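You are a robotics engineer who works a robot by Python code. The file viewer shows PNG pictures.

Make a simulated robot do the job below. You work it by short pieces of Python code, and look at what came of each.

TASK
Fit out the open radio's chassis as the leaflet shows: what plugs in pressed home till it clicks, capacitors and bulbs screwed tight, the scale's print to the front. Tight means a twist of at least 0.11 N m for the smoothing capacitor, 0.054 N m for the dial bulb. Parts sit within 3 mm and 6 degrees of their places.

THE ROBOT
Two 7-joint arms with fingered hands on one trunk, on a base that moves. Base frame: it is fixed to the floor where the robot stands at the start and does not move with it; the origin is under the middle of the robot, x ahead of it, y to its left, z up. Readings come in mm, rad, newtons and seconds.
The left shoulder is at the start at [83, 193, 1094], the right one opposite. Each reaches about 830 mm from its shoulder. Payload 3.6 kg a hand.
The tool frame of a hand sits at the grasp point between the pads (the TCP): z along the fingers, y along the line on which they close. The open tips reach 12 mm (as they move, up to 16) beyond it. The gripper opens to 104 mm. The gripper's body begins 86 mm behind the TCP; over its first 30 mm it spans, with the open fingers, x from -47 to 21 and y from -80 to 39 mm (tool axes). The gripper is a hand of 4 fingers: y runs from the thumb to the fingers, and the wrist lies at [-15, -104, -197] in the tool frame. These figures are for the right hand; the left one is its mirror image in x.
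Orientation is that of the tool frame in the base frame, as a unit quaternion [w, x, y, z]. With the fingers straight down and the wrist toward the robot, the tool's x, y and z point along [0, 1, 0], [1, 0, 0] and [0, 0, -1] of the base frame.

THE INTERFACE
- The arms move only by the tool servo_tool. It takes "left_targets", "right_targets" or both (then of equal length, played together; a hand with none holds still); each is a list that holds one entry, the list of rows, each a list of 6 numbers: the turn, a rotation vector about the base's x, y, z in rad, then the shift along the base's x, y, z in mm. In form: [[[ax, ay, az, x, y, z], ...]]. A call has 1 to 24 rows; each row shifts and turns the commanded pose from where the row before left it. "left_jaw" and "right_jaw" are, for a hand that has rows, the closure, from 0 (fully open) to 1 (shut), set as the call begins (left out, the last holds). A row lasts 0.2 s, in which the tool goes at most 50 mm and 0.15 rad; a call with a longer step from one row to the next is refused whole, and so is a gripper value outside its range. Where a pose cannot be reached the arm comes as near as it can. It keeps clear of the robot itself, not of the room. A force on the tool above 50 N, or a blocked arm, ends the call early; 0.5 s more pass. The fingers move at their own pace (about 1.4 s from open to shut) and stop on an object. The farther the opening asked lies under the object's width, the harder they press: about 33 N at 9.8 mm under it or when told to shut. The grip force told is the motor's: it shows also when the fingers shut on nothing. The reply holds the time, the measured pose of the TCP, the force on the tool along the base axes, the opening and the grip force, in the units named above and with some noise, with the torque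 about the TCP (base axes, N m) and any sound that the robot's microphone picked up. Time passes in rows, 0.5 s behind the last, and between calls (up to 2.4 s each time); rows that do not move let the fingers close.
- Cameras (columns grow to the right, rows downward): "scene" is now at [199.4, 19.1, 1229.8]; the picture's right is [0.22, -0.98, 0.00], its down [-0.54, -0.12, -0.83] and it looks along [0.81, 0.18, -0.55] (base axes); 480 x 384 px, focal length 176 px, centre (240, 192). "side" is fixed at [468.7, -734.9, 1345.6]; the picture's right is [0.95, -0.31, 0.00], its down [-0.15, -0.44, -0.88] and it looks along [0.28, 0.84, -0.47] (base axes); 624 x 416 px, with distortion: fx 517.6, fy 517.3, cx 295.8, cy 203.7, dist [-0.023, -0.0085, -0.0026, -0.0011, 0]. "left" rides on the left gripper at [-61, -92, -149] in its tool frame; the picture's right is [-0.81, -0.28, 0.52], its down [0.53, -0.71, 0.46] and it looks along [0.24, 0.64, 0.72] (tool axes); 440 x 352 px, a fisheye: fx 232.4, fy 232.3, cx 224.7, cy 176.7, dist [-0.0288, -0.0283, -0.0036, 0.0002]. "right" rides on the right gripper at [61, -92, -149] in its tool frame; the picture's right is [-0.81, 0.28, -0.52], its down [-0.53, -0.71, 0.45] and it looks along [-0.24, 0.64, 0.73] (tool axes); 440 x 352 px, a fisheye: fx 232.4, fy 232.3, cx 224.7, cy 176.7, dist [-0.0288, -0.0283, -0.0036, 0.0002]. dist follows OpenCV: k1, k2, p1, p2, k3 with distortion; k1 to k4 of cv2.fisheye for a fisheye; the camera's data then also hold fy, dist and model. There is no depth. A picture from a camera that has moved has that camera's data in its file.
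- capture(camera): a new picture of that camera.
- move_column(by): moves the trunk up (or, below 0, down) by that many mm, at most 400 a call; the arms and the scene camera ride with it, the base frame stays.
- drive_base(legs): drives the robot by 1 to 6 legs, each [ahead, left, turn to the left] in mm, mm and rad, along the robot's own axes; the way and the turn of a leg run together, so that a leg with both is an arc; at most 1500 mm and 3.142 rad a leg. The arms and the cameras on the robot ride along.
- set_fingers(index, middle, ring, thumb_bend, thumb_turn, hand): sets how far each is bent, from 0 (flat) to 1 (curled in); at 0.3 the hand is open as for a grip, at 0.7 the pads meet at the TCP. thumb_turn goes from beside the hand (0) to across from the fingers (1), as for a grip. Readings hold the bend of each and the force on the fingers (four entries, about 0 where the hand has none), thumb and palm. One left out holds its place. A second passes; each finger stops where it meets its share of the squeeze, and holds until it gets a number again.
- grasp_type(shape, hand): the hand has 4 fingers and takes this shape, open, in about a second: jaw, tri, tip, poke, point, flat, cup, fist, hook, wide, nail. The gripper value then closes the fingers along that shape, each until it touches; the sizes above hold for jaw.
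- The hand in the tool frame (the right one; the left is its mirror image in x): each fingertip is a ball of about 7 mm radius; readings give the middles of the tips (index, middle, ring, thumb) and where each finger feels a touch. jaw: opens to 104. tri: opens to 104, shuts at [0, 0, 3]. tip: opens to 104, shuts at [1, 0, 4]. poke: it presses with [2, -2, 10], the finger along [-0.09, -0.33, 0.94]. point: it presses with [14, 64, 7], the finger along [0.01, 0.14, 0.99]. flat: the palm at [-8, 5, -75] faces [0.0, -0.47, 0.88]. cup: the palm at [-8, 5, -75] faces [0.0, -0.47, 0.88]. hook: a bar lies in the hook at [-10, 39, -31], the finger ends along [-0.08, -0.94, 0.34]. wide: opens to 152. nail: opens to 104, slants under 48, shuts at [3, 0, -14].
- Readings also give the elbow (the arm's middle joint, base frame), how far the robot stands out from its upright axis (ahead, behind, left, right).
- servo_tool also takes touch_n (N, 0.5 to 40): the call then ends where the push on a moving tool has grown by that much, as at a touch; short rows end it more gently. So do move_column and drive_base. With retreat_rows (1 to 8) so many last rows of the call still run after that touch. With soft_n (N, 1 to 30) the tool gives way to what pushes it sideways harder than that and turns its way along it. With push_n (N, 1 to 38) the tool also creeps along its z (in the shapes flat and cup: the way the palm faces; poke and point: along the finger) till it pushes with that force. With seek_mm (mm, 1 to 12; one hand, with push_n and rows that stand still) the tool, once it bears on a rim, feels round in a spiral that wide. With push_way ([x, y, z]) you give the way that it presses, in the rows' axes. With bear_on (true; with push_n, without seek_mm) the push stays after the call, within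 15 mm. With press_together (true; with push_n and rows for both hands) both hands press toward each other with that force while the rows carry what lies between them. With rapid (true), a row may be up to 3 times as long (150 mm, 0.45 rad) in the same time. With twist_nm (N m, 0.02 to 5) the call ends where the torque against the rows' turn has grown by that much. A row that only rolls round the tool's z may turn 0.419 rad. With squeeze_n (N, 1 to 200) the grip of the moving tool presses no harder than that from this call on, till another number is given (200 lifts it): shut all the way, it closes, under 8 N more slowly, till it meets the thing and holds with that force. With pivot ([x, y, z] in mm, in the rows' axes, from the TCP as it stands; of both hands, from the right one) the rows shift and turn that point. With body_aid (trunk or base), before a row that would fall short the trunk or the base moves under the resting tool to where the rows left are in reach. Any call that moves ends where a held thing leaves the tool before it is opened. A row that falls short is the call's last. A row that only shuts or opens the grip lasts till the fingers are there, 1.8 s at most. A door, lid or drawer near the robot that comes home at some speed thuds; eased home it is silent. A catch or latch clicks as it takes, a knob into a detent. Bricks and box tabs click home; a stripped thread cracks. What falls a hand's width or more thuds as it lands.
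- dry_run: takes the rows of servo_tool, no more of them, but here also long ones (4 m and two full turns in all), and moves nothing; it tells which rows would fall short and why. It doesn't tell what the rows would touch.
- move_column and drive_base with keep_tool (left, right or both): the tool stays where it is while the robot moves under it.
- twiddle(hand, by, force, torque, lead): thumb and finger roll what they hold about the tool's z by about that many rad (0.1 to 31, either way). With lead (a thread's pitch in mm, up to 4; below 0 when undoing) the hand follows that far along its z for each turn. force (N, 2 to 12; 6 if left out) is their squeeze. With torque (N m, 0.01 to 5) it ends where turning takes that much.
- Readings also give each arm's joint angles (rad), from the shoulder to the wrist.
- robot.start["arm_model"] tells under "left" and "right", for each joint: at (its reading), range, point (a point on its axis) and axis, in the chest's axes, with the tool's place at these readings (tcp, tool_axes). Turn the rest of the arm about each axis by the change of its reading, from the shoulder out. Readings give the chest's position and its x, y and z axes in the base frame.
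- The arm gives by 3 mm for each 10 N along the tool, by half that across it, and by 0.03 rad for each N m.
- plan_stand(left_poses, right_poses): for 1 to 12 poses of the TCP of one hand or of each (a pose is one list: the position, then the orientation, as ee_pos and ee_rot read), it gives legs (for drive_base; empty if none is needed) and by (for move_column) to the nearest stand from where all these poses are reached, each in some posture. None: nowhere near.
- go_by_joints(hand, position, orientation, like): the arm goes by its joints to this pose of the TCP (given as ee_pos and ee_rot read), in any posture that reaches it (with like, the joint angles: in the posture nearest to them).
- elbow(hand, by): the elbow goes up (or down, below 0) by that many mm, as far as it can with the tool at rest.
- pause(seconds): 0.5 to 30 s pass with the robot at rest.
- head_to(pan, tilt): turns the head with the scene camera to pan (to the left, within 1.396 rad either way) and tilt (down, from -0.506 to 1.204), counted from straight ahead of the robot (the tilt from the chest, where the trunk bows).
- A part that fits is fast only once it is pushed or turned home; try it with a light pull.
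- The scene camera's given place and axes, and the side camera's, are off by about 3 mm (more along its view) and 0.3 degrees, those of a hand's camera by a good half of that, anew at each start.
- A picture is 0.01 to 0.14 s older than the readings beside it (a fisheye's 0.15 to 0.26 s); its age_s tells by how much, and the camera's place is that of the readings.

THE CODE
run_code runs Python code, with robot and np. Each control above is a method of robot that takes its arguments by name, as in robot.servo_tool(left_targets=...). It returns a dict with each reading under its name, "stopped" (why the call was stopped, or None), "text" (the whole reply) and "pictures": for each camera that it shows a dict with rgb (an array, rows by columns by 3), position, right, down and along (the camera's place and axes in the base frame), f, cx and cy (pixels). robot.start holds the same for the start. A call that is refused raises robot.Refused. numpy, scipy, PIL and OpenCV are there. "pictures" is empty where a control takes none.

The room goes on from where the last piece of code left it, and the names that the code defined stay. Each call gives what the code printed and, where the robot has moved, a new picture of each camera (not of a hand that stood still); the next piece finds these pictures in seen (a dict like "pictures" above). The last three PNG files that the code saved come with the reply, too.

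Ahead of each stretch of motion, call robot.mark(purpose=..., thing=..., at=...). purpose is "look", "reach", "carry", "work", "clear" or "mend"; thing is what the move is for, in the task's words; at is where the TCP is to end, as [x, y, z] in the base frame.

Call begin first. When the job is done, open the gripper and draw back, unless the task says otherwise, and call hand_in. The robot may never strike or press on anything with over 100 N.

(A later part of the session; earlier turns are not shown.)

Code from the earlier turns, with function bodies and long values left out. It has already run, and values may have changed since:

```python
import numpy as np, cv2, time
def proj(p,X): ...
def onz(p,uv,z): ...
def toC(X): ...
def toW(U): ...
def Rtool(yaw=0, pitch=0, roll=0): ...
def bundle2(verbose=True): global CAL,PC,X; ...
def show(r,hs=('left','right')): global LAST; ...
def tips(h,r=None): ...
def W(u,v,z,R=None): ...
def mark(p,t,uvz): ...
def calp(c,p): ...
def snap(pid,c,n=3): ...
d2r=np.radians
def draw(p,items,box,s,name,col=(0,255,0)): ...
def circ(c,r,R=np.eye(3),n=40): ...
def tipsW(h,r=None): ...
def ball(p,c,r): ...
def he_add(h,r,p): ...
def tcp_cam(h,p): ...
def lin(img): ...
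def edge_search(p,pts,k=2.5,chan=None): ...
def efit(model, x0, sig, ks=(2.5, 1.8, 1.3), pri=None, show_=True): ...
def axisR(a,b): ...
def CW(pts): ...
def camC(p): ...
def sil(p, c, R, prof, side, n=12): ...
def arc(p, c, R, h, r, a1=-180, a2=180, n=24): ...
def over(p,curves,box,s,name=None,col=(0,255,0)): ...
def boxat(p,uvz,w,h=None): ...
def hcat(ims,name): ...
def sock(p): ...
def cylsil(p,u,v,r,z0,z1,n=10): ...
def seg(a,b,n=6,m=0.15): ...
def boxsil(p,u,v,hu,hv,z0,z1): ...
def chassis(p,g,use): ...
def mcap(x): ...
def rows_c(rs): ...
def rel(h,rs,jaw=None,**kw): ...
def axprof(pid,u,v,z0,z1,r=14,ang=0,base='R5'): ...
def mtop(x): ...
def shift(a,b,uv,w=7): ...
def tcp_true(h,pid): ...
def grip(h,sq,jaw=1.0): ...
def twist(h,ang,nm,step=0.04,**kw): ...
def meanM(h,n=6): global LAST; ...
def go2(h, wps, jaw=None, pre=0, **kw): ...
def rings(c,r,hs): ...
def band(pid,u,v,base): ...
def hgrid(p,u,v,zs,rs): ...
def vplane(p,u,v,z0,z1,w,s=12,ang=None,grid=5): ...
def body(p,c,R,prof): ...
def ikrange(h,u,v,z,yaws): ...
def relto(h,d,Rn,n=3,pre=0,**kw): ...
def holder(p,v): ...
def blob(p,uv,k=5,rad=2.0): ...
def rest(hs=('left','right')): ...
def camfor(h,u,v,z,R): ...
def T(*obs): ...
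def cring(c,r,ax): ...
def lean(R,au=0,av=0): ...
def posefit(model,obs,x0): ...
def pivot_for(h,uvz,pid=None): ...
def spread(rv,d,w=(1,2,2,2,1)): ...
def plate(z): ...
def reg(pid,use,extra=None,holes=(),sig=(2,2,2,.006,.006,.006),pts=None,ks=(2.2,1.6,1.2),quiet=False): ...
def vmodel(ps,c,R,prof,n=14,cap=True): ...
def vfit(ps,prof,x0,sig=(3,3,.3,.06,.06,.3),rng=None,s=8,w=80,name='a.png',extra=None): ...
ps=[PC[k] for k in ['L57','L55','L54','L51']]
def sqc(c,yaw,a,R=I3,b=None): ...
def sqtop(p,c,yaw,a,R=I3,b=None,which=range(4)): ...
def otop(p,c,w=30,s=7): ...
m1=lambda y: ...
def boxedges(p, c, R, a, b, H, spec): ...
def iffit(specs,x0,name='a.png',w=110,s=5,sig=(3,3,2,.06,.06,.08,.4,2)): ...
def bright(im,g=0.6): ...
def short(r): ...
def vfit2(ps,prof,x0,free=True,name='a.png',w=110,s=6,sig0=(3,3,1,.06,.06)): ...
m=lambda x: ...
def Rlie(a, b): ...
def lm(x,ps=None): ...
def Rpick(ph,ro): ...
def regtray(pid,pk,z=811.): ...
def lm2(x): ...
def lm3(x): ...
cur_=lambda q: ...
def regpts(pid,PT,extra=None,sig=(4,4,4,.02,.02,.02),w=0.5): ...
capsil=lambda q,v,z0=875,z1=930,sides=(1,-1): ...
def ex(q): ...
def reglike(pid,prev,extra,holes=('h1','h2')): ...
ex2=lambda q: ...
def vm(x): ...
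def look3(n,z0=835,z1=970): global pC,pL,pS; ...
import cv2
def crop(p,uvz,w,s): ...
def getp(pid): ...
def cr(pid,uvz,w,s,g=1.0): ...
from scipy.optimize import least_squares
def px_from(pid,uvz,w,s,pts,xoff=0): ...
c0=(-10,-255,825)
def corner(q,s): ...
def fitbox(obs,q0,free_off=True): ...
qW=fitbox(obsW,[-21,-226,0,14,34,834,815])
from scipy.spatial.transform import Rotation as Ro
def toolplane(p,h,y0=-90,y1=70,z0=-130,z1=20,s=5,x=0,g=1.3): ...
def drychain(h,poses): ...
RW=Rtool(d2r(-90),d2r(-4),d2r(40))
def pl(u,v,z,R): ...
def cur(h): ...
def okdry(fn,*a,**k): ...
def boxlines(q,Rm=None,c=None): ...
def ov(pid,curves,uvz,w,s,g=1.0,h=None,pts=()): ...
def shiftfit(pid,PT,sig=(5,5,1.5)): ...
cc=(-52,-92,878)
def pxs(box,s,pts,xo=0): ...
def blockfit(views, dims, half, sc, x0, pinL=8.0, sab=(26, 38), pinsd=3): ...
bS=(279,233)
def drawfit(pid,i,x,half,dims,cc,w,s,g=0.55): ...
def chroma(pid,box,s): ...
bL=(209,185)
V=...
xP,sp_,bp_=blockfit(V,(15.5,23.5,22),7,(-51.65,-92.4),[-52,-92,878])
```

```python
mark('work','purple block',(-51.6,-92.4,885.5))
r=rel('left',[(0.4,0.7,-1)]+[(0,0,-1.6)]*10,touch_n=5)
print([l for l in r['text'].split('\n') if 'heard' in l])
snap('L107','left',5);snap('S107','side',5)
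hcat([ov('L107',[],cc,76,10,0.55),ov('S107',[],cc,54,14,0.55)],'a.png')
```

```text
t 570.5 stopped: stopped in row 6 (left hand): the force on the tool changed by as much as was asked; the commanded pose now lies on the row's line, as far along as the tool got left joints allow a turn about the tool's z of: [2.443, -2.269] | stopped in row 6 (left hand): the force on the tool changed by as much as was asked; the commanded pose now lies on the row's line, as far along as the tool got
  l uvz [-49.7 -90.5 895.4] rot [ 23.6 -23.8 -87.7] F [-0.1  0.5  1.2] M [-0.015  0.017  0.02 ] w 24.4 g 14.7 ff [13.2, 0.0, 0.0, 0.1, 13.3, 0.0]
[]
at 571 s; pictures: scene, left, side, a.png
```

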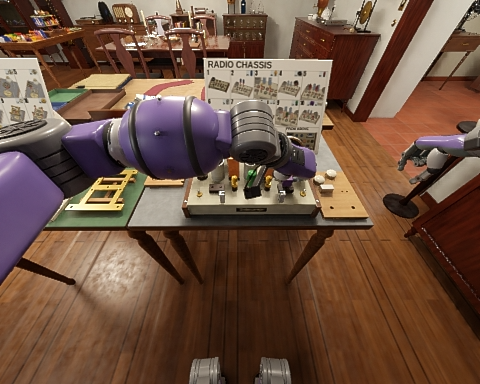

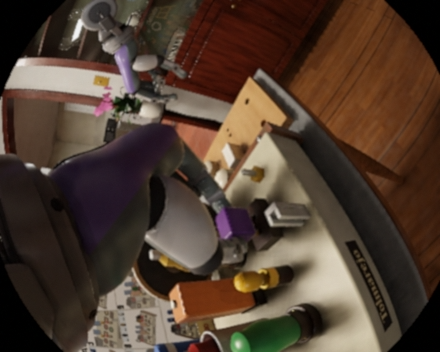

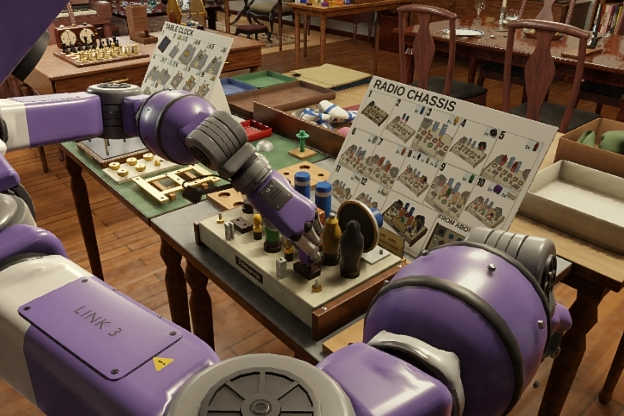

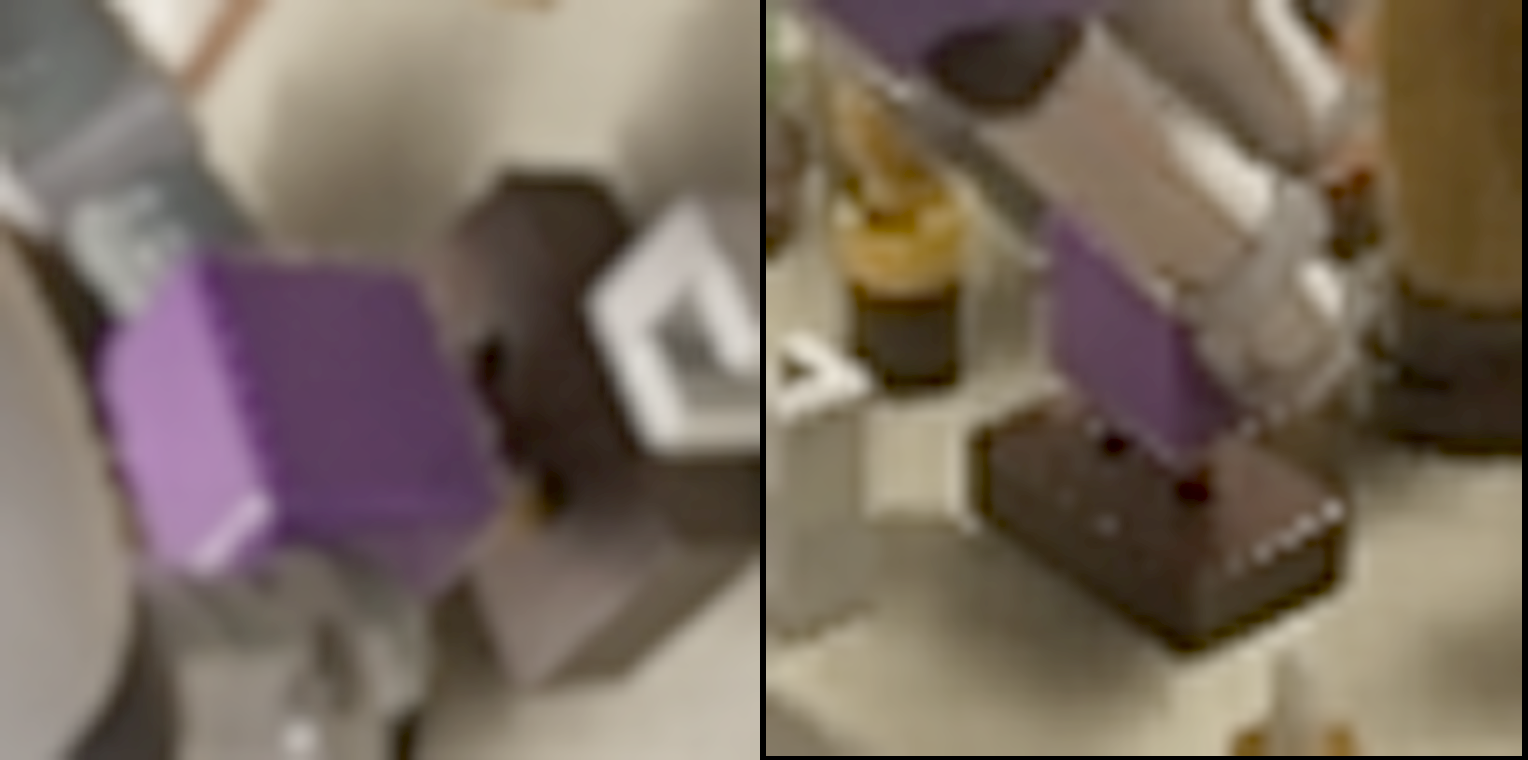

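```python
bL=boxat(PC['L107'],cc,76);print(bL)
V={'L107':dict(sock=list(zip([('h',-1),('h',1),(-1,-1),(-1,1),(1,1)],pxs(bL,10,[(486,362),(545,492),(510,176),(690,542),(521,688)]))),
   blk=list(zip([(-1,-1,1),(-1,1,1),(1,1,1),(-1,-1,0),(-1,1,0),(1,1,0),('p',1)],pxs(bL,10,[(197,254),(278,502),(203,573),(412,265),(505,503),(430,592),(538,517)])))),
   'S107':dict(sock=list(zip([('h',1),('h',-1),(-1,1),(-1,-1),(1,-1)],pxs(bS,14,[(1113,441),(1196,493),(978,442),(1192,582),(1342,510)],766))),
   blk=list(zip([(-1,1,1),(-1,1,0),(-1,-1,0)],pxs(bS,14,[(1050,222),(1052,368),(1186,466)],766))))}
xP,sp_,bp_=blockfit(V,(15.5,23.5,22),7,(-51.65,-92.4),[-52,-92,876],pinL=9.2,pinsd=0.5)
hcat([drawfit('L107',0,xP,7,None,cc,76,10),drawfit('S107',1,xP,7,None,cc,54,14)],'b.png')
ps=np.array([toC(np.array(robot.capture(camera='left')['left_ee_pos'])) for i in range(6)]);print(ps.round(2))
```

```text
(205, 182, 281, 258)
bottom centre [-50.14 -92.78 876.43] +- [0.52 0.4  0.5 ] rot deg [1.8 0.6 0.5] +- [0.9 1.1 1.3] pin 9.4 sock [23.9 38.7] cam shifts [ 4.1  0.8 -4.9 -0.3  0.3 -0.7] rms 1.12
 pin 1 [ 1.36 -0.1   0.09]
 pin -1 [ 1.46 -0.09 -0.34]
Traceback (most recent call last):
  File "code224", line 8, in <module>
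    ps=np.array([toC(np.array(robot.capture(camera='left')['left_ee_pos'])) for i in range(6)]);print(ps.round(2))
                              ~~~~~~~~~~~~~~~~~~~~~~~~~~~~^^^^^^^^^^^^^^^
KeyError: 'left_ee_pos'
at 571 s; pictures: b.png
```

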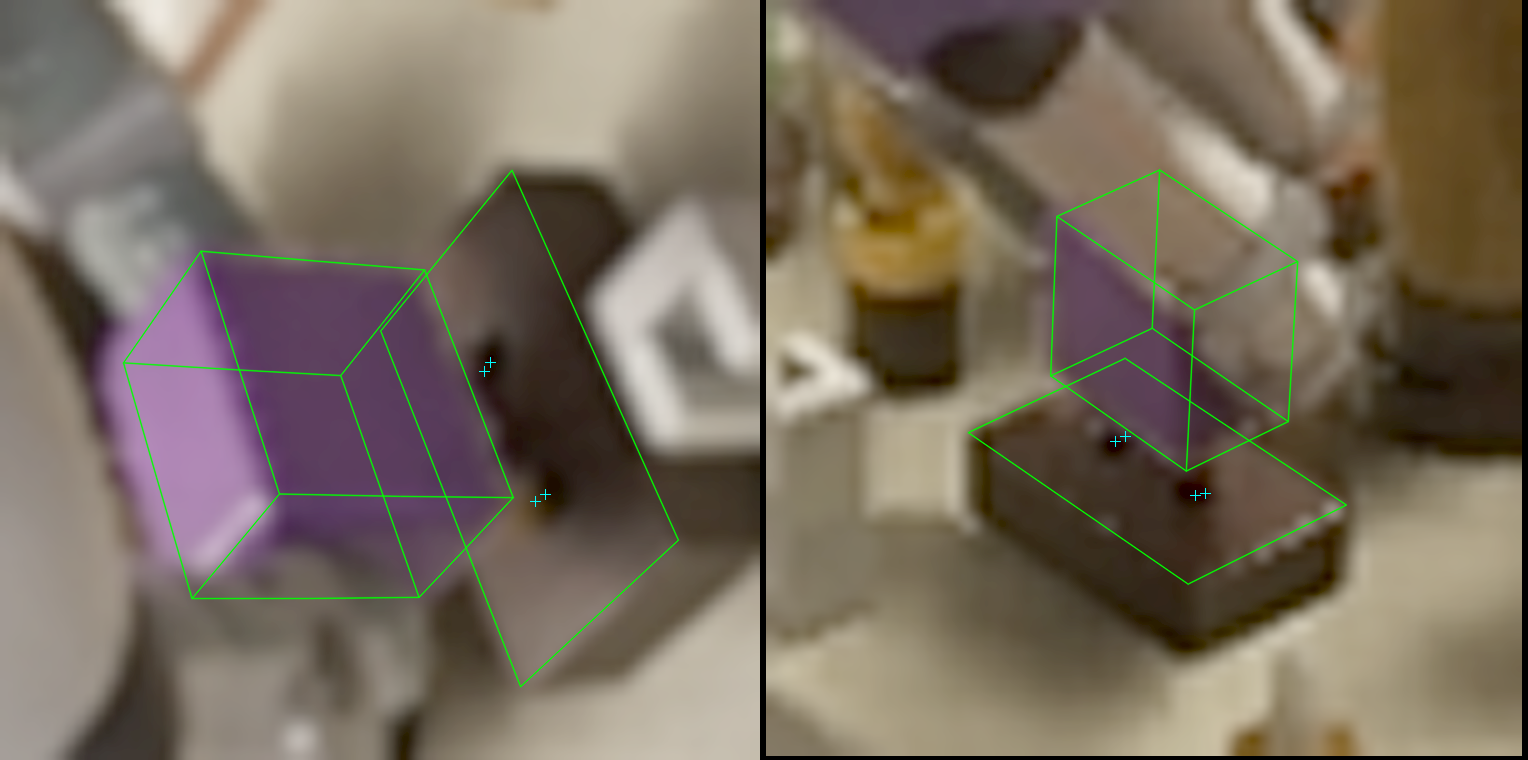

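```python
mark('work','purple block',(-51.3,-91,886))
r=rel('left',[(-0.3,-0.1,1.2),(-1.3,-0.4,0.3),(0,0,0)]+[(0,0,-1.5)]*11,touch_n=5)
print([l for l in r['text'].split('\n') if 'heard' in l])
snap('L108','left',5);snap('S108','side',5)
hcat([ov('L108',[],cc,76,10,0.55),ov('S108',[],cc,54,14,0.55)],'a.png')
```

```text
t 573.6 stopped: stopped in row 13 (left hand): the force on the tool changed by as much as was asked; the commanded pose now lies on the row's line, as far along as the tool got left joints allow a turn about the tool's z of: [2.443, -2.269] | heard: snap | stopped in row 13 (left hand): the force on the tool changed by as much as was asked; the commanded pose now lies on the row's line, as far along as the tool got
  l uvz [-52.7 -91.3 886.2] rot [ 23.6 -23.8 -87.7] F [0.2 0.6 1.8] M [-0.006  0.013 -0.02 ] w 23.6 g 14.7 ff [12.7, 0.1, 0.0, 0.0, 13.2, 0.0]
['heard: snap']
at 574 s; pictures: scene, left, side, a.png
```

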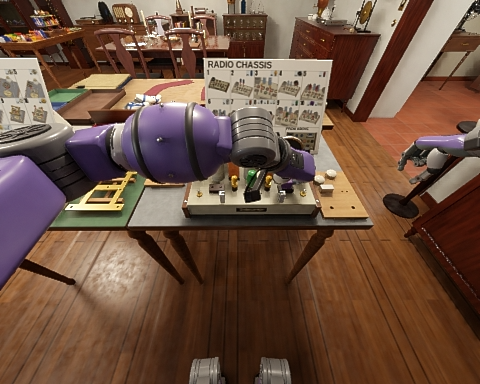

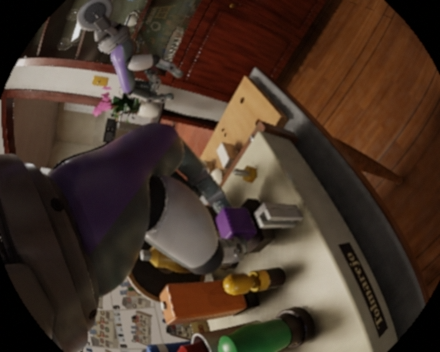

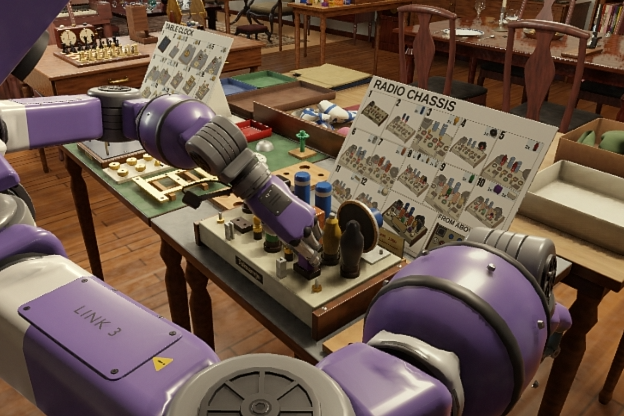

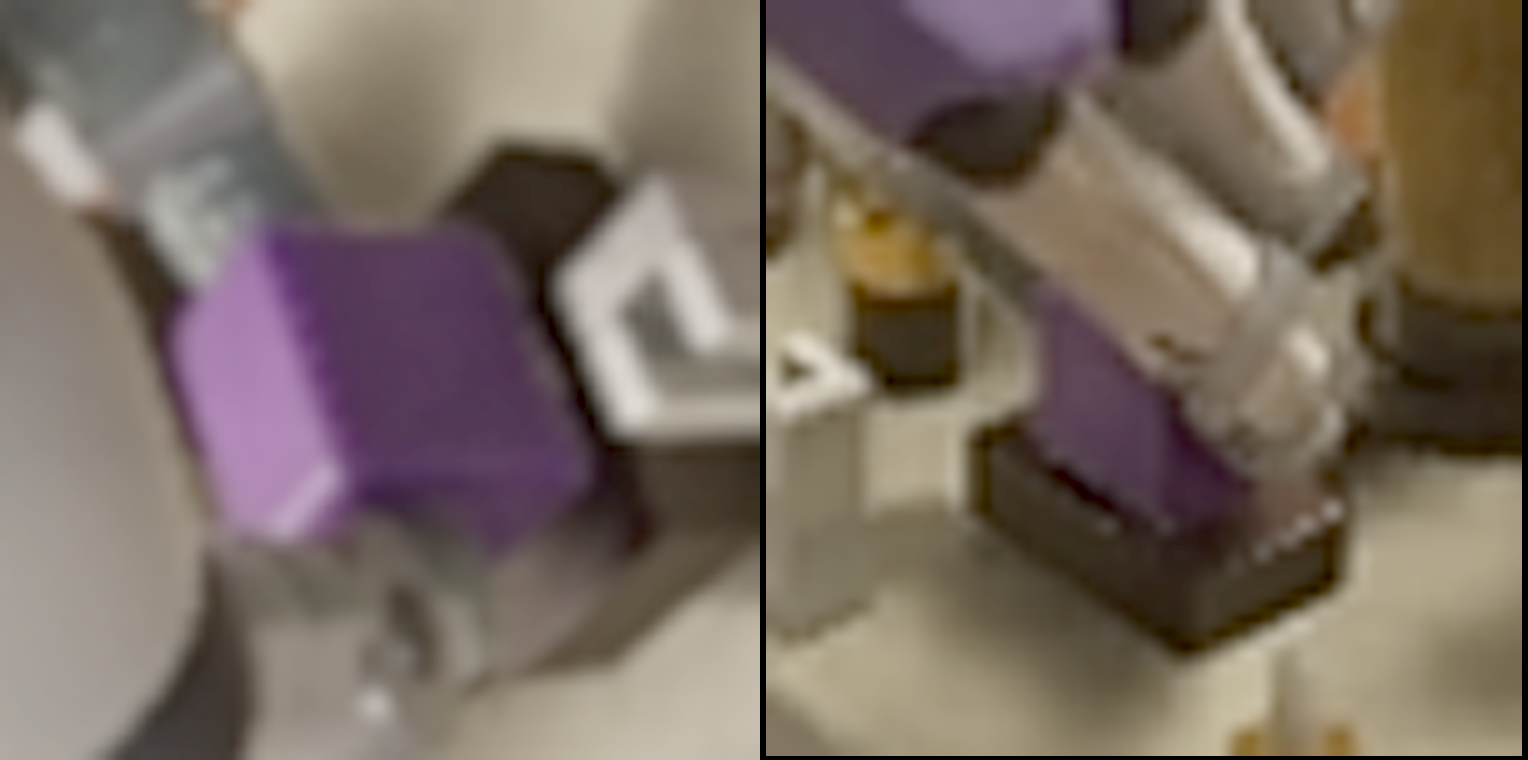

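```python
mark('work','purple block',(-52.7,-91.3,888))
r=rel('left',[(0,0,1.2),(0,0,1.2),(0,0,0),(0,0,0),(0,0,0)])
mf=r['left_mean force'];print(mf)
```

```text
t 574.7 stopped: None left joints allow a turn about the tool's z of: [2.443, -2.269]
  l uvz [-51.2 -90.2 886.8] rot [ 23.6 -23.8 -87.8] F [-0.5  0.2 -3.7] M [-0.022 -0.002 -0.02 ] w 23.4 g 15.1 ff [12.5, 0.1, 0.0, 0.1, 12.3, 0.0]
   meanF [-0.14 -0.48 -3.25]
[0.05, -0.5, -3.25]
at 575 s; pictures: scene, side
```

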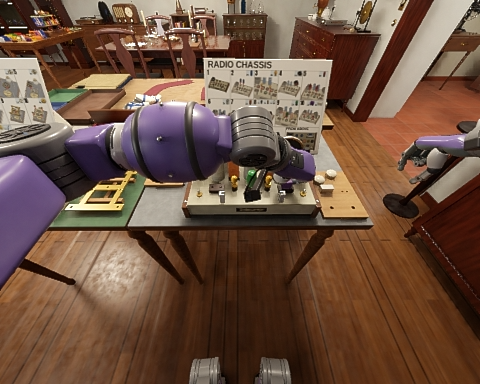

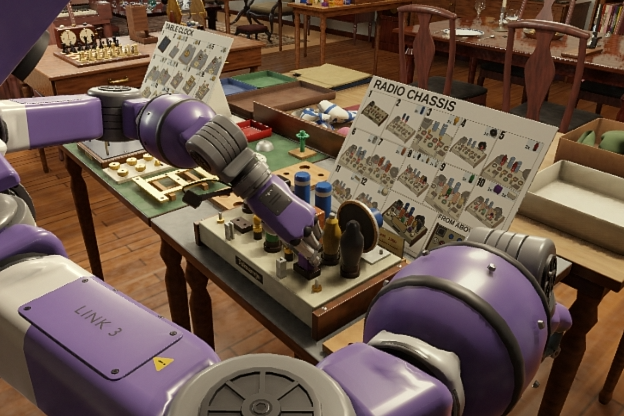

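```python
mark('clear','purple block',(-53,-92,915))
r=rel('left',[(0,0,-1.5),(0,0,0),(0,0,0)],jaw=0.70)
if max(r['left_finger forces'])<1:
    r=rel('left',[(0,-0.5,7),(-1,-1,13)])
    mark('reach','white block',(-23.5,-226,858))
    wps=[W(-56,-125,926,Rtool(d2r(-90),0,d2r(32))),W(-56,-205,920,Rtool(d2r(-90),d2r(-3),d2r(38))),W(-26,-228,885,RW),W(-23.5,-227,858,RW)]
    if okdry(go2,'left',wps):
        r=go2('left',wps,jaw=0.6,vmax=35,hold=3)
        snap('L109','left',5);snap('R109','right',3)
        cc=(-20,-226,825)
        hcat([ov('L109',[],cc,130,6,0.8),ov('L109',boxlines(qW),cc,130,6,0.8)],'a.png');print(boxat(PC['L109'],cc,130))
```

```text
t 575.8 stopped: None left joints allow a turn about the tool's z of: [2.443, -2.269]
  l uvz [-52.8 -90.9 887.5] rot [ 23.7 -23.7 -87.7] F [-0.4 -0.6  1.1] M [ 0.024 -0.02   0.01 ] w 30.9 g 0.1 ff [0.0, 0.0, 0.1, 0.0, 0.1, 0.0]
   meanF [ 0.04 -0.05  0.03]
t 576.7 stopped: None left joints allow a turn about the tool's z of: [2.443, -2.269]
  l uvz [-53.1 -92.4 907.4] rot [ 23.6 -23.8 -87.8] F [-0.2  0.5  0.5] M [0.02  0.024 0.   ] w 33.4 g 0.1 ff [0.1, 0.1, 0.0, 0.1, 0.0, 0.0]
t 579.0 stopped: None left joints allow a turn about the tool's z of: [0.873, -1.396]
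  l uvz [ -22.9 -227.6  858.6] rot [ 34.6 -28.3 -87.1] F [0.4 0.6 0.6] M [-0.043 -0.026  0.01 ] w 41.1 g 0.1 ff [0.0, 0.0, 0.0, 0.0, 0.1, 0.1]
(197, 156, 327, 286)
at 579 s; pictures: scene, left, side, a.png
```

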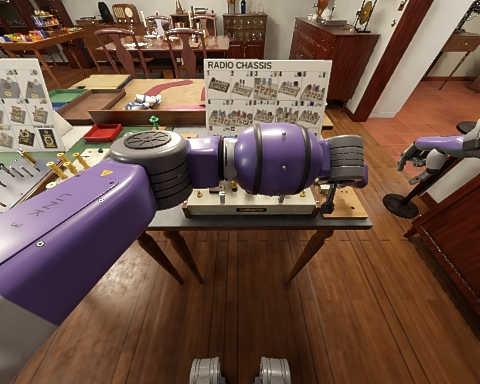

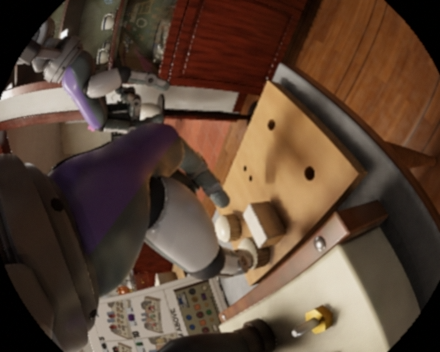

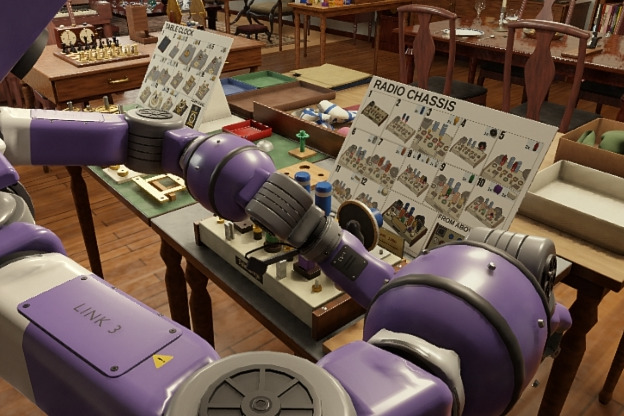

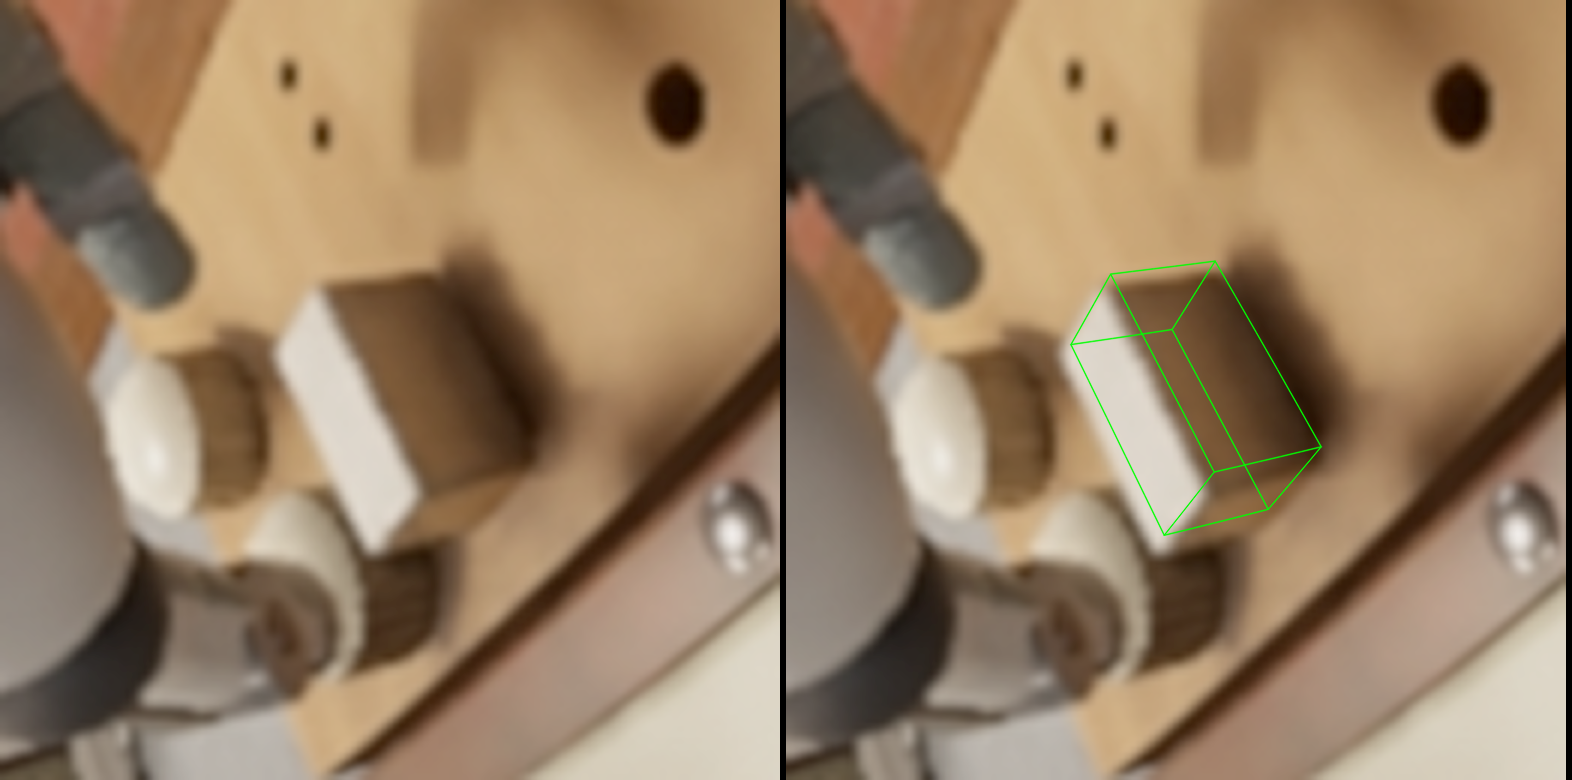

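```python
bL=(197,156)
pw=pxs(bL,6,[(318,287),(273,356),(374,556),(423,494),(430,272),(538,466)]); sw=[(-1,-1,1),(1,-1,1),(1,1,1),(-1,1,1),(-1,-1,0),(-1,1,0)]
PT=[(corner(qW,s),p) for s,p in zip(sw,pw)]
d=shiftfit('L109',PT); d0=shiftfit('L109',PT,sig=(5,5,0.05))
for p_ in pxs(bL,6,[(289,75),(321,134),(676,104)]): print('hole',toC(onz(PC['L109'],p_,811+d[2])).round(1)-np.r_[d[:2],d[2]])
for p_ in pxs(bL,6,[(330,770),(560,565),(780,335),(370,770),(780,368),(580,770),(780,595)]): print('cheek',(toC(onz(PC['L109'],p_,858+d[2]))-d).round(1))
tips('left')
```

```text
shift [-2.25  3.8   3.61] sd [1.06 0.59 0.81] rms px 0.4
shift [2.3  1.35 0.01] sd [0.29 0.22 0.05] rms px 0.82
hole [ -19.65  -293.805  810.987]
hole [ -19.35  -280.005  810.987]
hole [ -79.55  -226.605  810.987]
cheek [ -23.  -178.8  858. ]
cheek [ -74.9 -178.3  858. ]
cheek [-107.5 -178.3  858. ]
cheek [ -31.3 -175.6  858. ]
cheek [-105.9 -176.6  858. ]
cheek [ -64.6 -162.1  858. ]
cheek [ -95.  -163.7  858. ]
  tips [[0.3, 27.6, 4.9], [8.5, -3.5, -47.0], [25.6, -6.3, -55.5], [-0.5, -28.9, 3.6]] bend [0.54, 0.93, 0.95, 0.55, 1.0] q [1.95, -0.134, -1.595, 1.401, 0.712, -0.942, -0.051] elbow [-176.  153. 1039.]
at 579 s; pictures: none, as the robot has not moved
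```

```python
hA=[toC(onz(PC['R79'],np.array([331,795])/3-1/3,811)),toC(onz(PC['L77'],px_from('L77',c0,130,5,[(1209,468)],656)[0],811))]
hB=[toC(onz(PC['R79'],np.array([491,880])/3-1/3,811)),toC(onz(PC['L77'],px_from('L77',c0,130,5,[(1228,287)],656)[0],811))]
print(np.round(hA,1),np.round(hB,1))
hA=np.mean(hA,0);hB=np.mean(hB,0)
def darkc(pid,px,r=6):
    im=PC[pid]['rgb'].astype(float).mean(2);x,y=int(round(px[0])),int(round(px[1]))
    w=im[y-r:y+r+1,x-r:x+r+1];bg=np.percentile(w,75);m=np.clip((bg-w)/(bg-w.min())-0.3,0,None)
    Y,X=np.mgrid[y-r:y+r+1,x-r:x+r+1];return np.array([(m*X).sum()/m.sum(),(m*Y).sum()/m.sum()])
ph=pxs(bL,6,[(289,75),(321,134),(676,104)])
PT2=PT+[(np.array([-19.6,-293.2,811]),ph[0]),(np.array([-19.3,-279.2,811]),ph[1]),(hA,ph[2]),(hB,darkc('L109',(271,124),8))]
d=shiftfit('L109',PT2)
```

```text
[[ -80.7 -226.4  811. ]
 [ -80.3 -226.6  811. ]] [[ -80.6 -286.8  811. ]
 [ -80.2 -287.1  811. ]]
shift [-0.87  3.02  2.6 ] sd [0.5  0.36 0.44] rms px 0.57
at 579 s; pictures: none, as the robot has not moved
```

```python
mark('reach','white block',(-24.8,-224.4,832))
r=rel('left',[(-1.2,2.0,-5),(-0.4,0.8,-6),(0,0,-5),(0,0,-5),(0,0,-3.5),(0,0,-2),(0,0,0),(0,0,0),(0,0,0)],touch_n=4)
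snap('L110','left',5)
qW2=qW+np.array([d[0],d[1],0,0,0,d[2],d[2]])
hcat([ov('L110',[],cc,130,6,0.8),ov('L110',boxlines(qW2),cc,130,6,0.8)],'a.png');print(boxat(PC['L110'],cc,130))
```

```text
t 581.0 stopped: None left joints allow a turn about the tool's z of: [0.873, -1.571]
  l uvz [ -24.1 -225.1  830.7] rot [ 34.6 -28.3 -87.1] F [ 0.4  0.7 -0.2] M [-0.002  0.022 -0.03 ] w 41.1 g 0.1 ff [0.0, 0.0, 0.0, 0.1, 0.0, 0.0]
   meanF [ 0.17 -0.11 -0.75]
(168, 158, 298, 288)
at 581 s; pictures: scene, left, side, a.png
```

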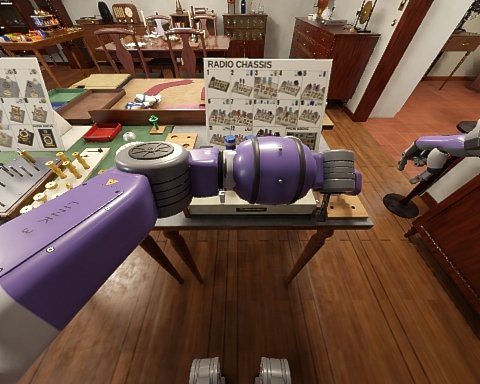

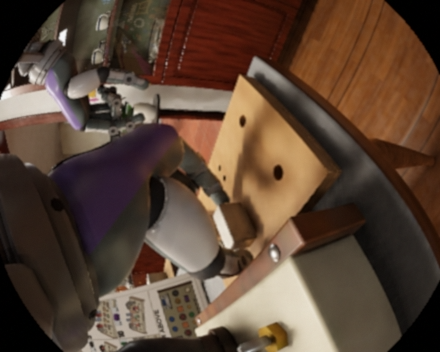

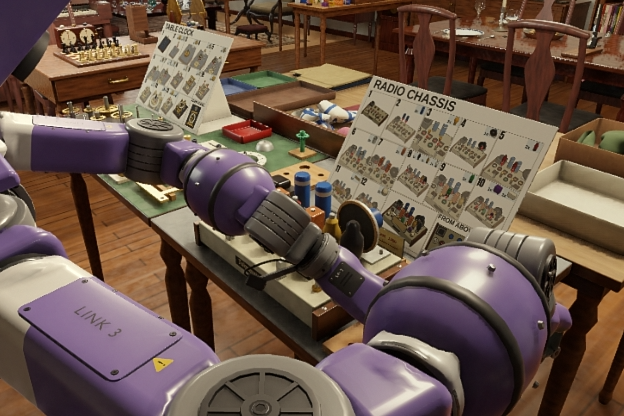

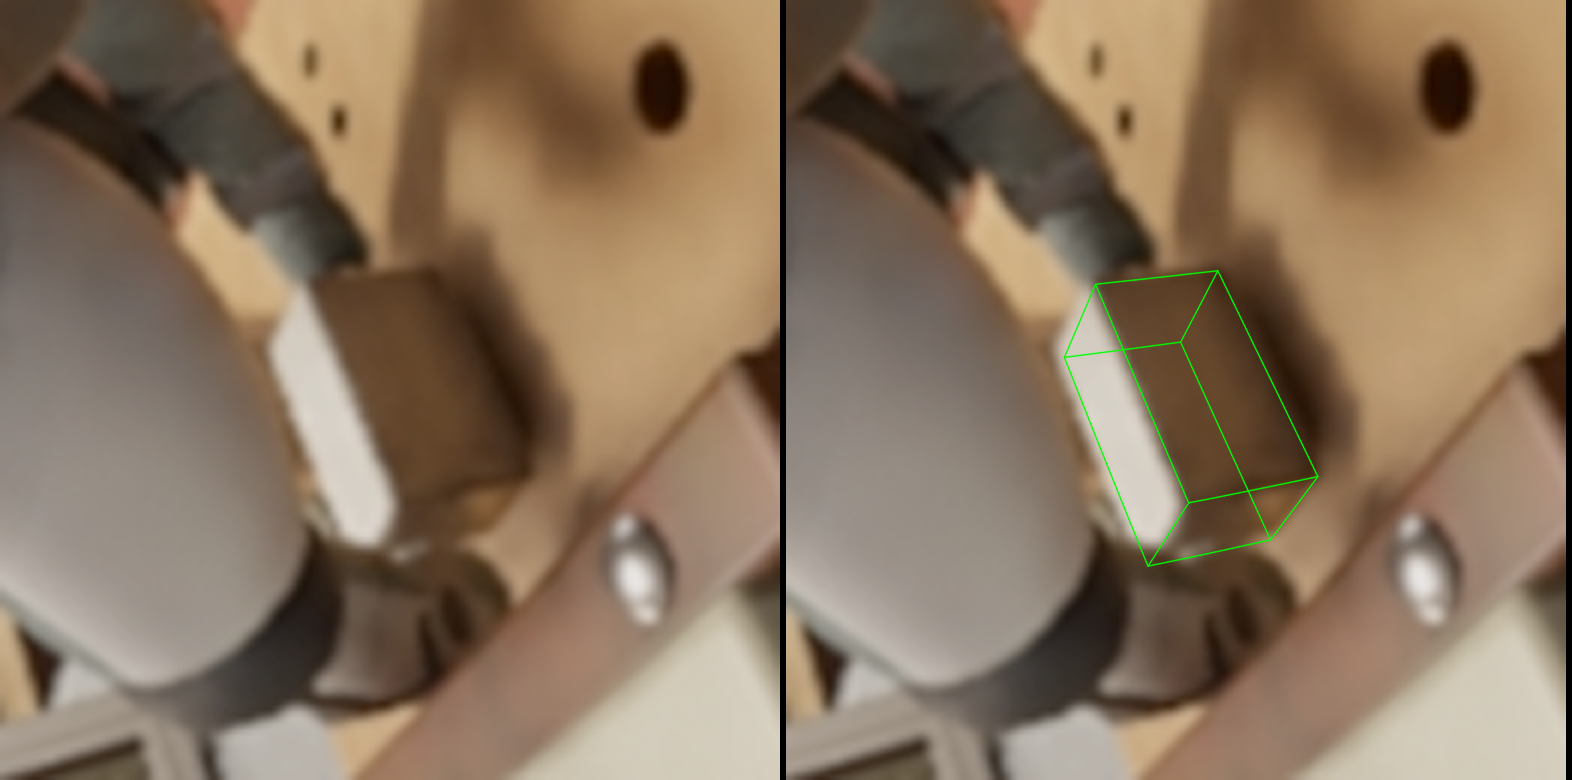

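```python
mark('reach','white block',(-24.5,-224,832.2))
r=rel('left',[(0,1.2,1.4)])
r=grip('left',15)
snap('L111','left',5)
hcat([ov('L111',[],cc,130,6,0.8),ov('L111',boxlines(qW2),cc,130,6,0.8)],'a.png')
```

```text
t 581.6 stopped: None left joints allow a turn about the tool's z of: [0.873, -1.571]
  l uvz [ -24.9 -224.4  832.7] rot [ 34.6 -28.3 -87.1] F [ 0.4 -0.7  0. ] M [-0.008  0.035  0.   ] w 40.8 g 0.0 ff [0.0, 0.1, 0.0, 0.0, 0.4, 0.0]
t 582.9 stopped: None left joints allow a turn about the tool's z of: [0.873, -1.571]
  l uvz [ -24.6 -224.5  832.7] rot [ 34.6 -28.3 -87.1] F [ 0.4 -1.1 -0.4] M [-0.069  0.017  0.   ] w 30.0 g 14.7 ff [14.3, 0.1, 0.0, 0.0, 13.5, 0.1]
  tips [[0.1, 23.7, 3.5], [9.1, -3.2, -52.3], [25.2, -6.7, -61.2], [0.2, -20.8, 2.9]] bend [0.56, 0.97, 0.99, 0.6, 1.0] q [1.904, -0.122, -1.618, 1.403, 0.658, -0.92, -0.033] elbow [-176.  155. 1021.]
  touch [[-0.1, 19.2, 4.2], None, None, [-0.4, -16.2, 3.4]] meanF [-0.01 -0.51  0.07]
at 583 s; pictures: scene, left, side, a.png
```

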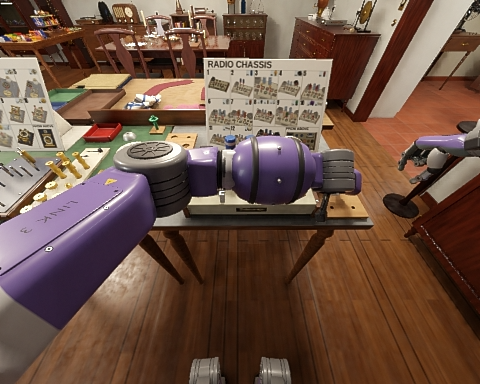

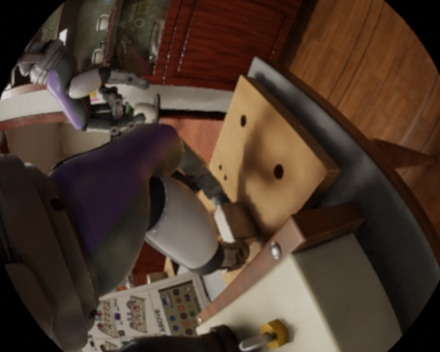

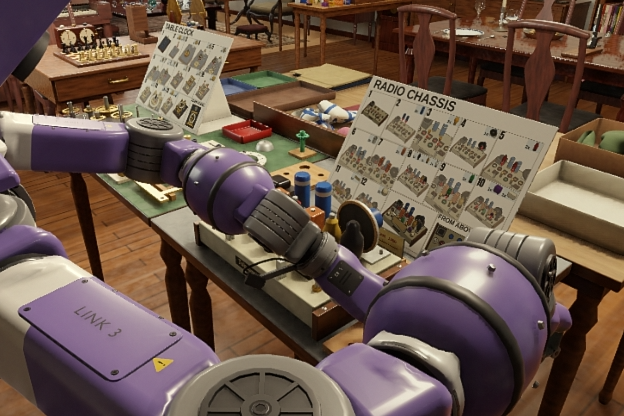

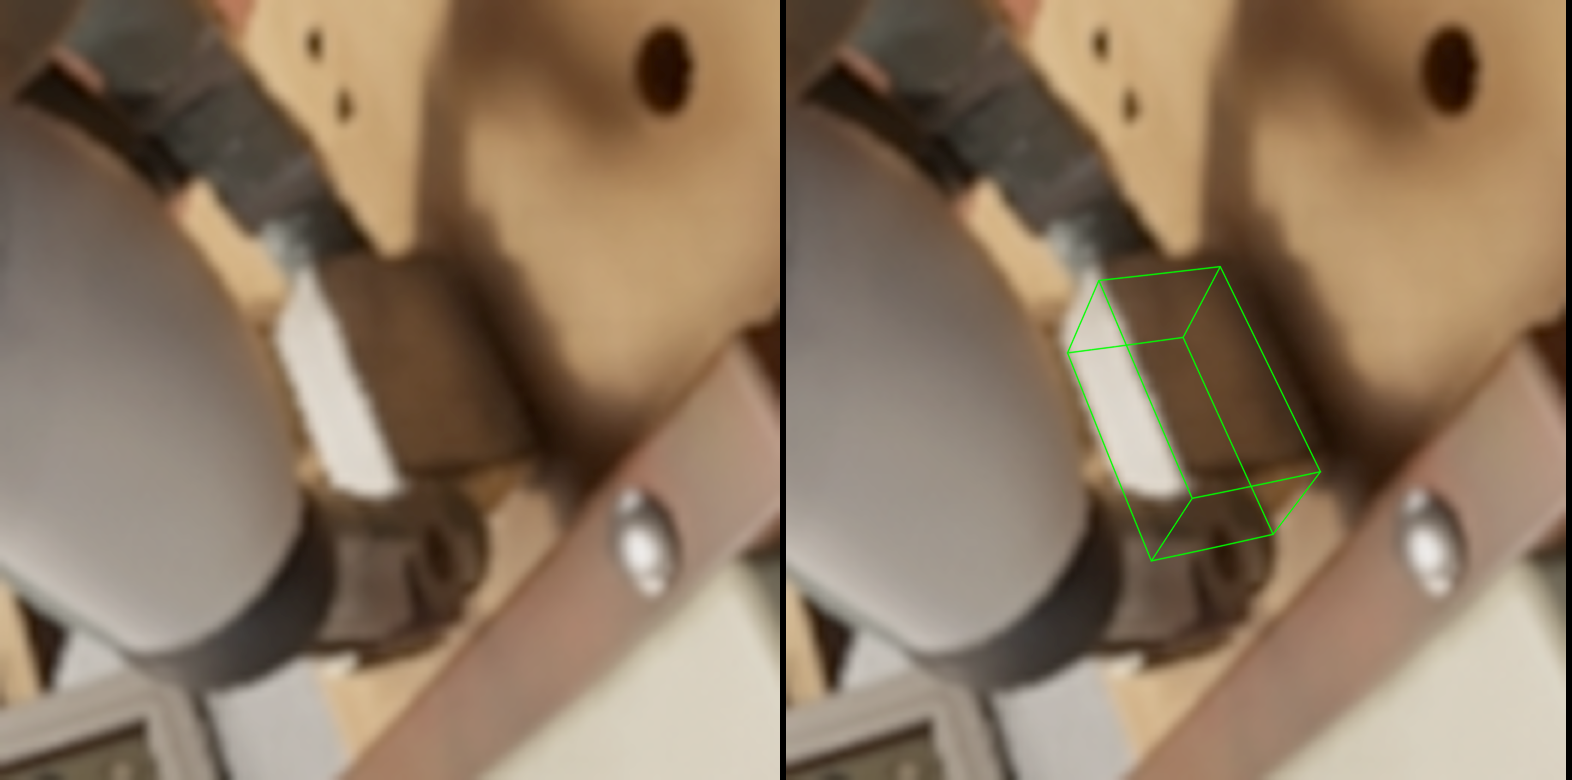

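```python
mark('carry','white block',(-55.5,93,903))
r=rel('left',[(0,0,1.5),(0,-0.3,3),(0,-0.5,5),(0,-0.5,8)])
F=np.array(r['left_ft_force']);print(F,r['left_width'])
if np.linalg.norm(F)<3 and r['left_width']>27 and not r['stopped']:
    wps=[W(-28,-226,890,RW),W(-80,-190,935,RW),W(-88,-60,940,RW),W(-85,70,938,RW),W(-56,94,932,RW),W(-55.5,93,903,RW)]
    if okdry(go2,'left',wps):
        r=go2('left',wps,vmax=40,hold=3)
        for pid,c in (('L112','left'),('S112','side'),('C112','scene')): snap(pid,c,6)
        cc=(-52,92,878)
        hcat([ov('L112',[],cc,84,9,0.6),ov('S112',[],cc,54,14,0.6)],'a.png')
        print(boxat(PC['L112'],cc,84),boxat(PC['S112'],cc,54))
```

```text
t 584.2 stopped: None left joints allow a turn about the tool's z of: [0.873, -1.571]
  l uvz [ -25.  -224.8  849.9] rot [ 34.6 -28.3 -87.1] F [ 0.1 -0.3 -0.5] M [-0.008  0.035  0.   ] w 29.4 g 15.2 ff [14.1, 0.0, 0.0, 0.0, 14.0, 0.1]
[ 0.2 -0.2 -0.5] 29.4
t 587.5 stopped: None left joints allow a turn about the tool's z of: [4.014, -3.142]
  l uvz [-55.5  93.6 902.3] rot [ 34.5 -28.4 -87.5] F [ 0.7 -0.3  0.2] M [0.017 0.015 0.   ] w 29.0 g 15.0 ff [14.1, 0.0, 0.0, 0.0, 14.1, 0.0]
(211, 179, 295, 263) (213, 189, 267, 243)
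at 588 s; pictures: scene, left, side, a.png
```

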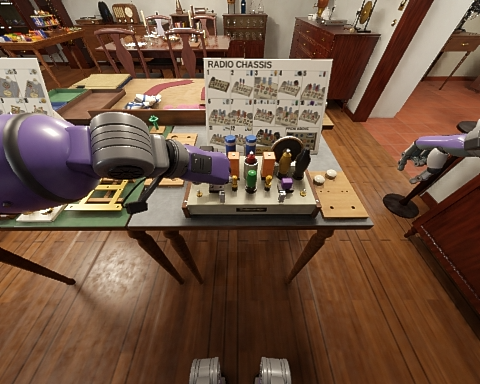

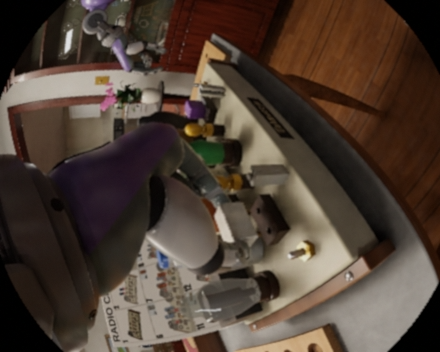

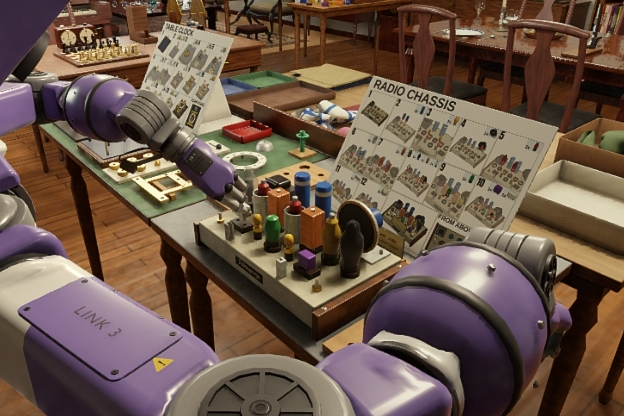

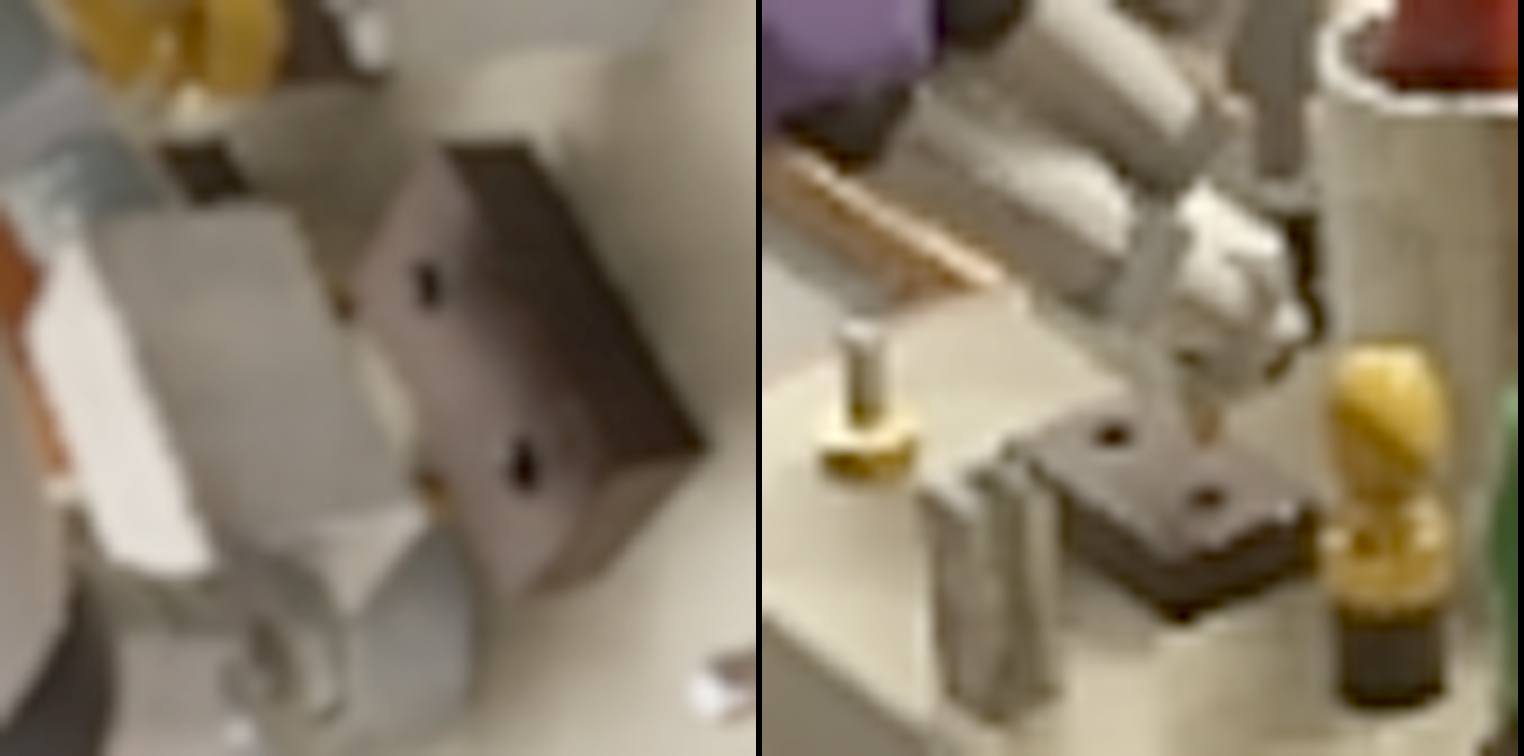

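```python
bL=(211,179);bS=(213,189)
V={'L112':dict(sock=list(zip([('h',-1),('h',1),(-1,-1),(-1,1),(1,1)],pxs(bL,9,[(427,283),(523,464),(442,148),(612,474),(510,600)]))),
   blk=list(zip([(-1,-1,1),(1,-1,1),(-1,1,1),(-1,-1,0),(-1,1,0),('p',-1),('p',1)],pxs(bL,9,[(82,226),(22,335),(214,548),(289,203),(432,503),(354,300),(449,494)])))),
   'S112':dict(sock=list(zip([('h',1),('h',-1),(-1,1),(-1,-1),(1,-1)],pxs(bS,14,[(1110,434),(1206,497),(1008,452),(1176,562),(1320,505)],762))),
   blk=list(zip([('p',-1)],pxs(bS,14,[(1207,445)],762))))}
xW,sp_,bp_=blockfit(V,(16.5,34,18.5),11,(-52,91.8),[-52,92,888],pinL=9.2,pinsd=0.7,sab=(24,39))
hcat([drawfit('L112',0,xW,11,None,cc,84,9),drawfit('S112',1,xW,11,None,cc,54,14)],'b.png')
tips('left')
```

```text
bottom centre [-52.75  92.8  886.08] +- [0.86 0.55 0.7 ] rot deg [ 1.3 -0.4  1.8] +- [0.7 1.2 1. ] pin 9.5 sock [22.5 37.9] cam shifts [-3.7  2.7  3.8 -0.7 -0.4 -0.7] rms 1.05
 pin 1 [-1.04  1.21  9.61]
 pin -1 [-0.35  1.23  9.1 ]
  tips [[0.1, 23.7, 3.5], [9.0, -2.8, -58.3], [24.6, -5.7, -65.5], [0.2, -20.8, 2.9]] bend [0.57, 1.0, 1.0, 0.6, 1.0] q [1.951, 0.944, -1.449, 2.269, 0.977, -0.88, -0.351] elbow [-272.  458. 1062.]
at 588 s; pictures: b.png
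```

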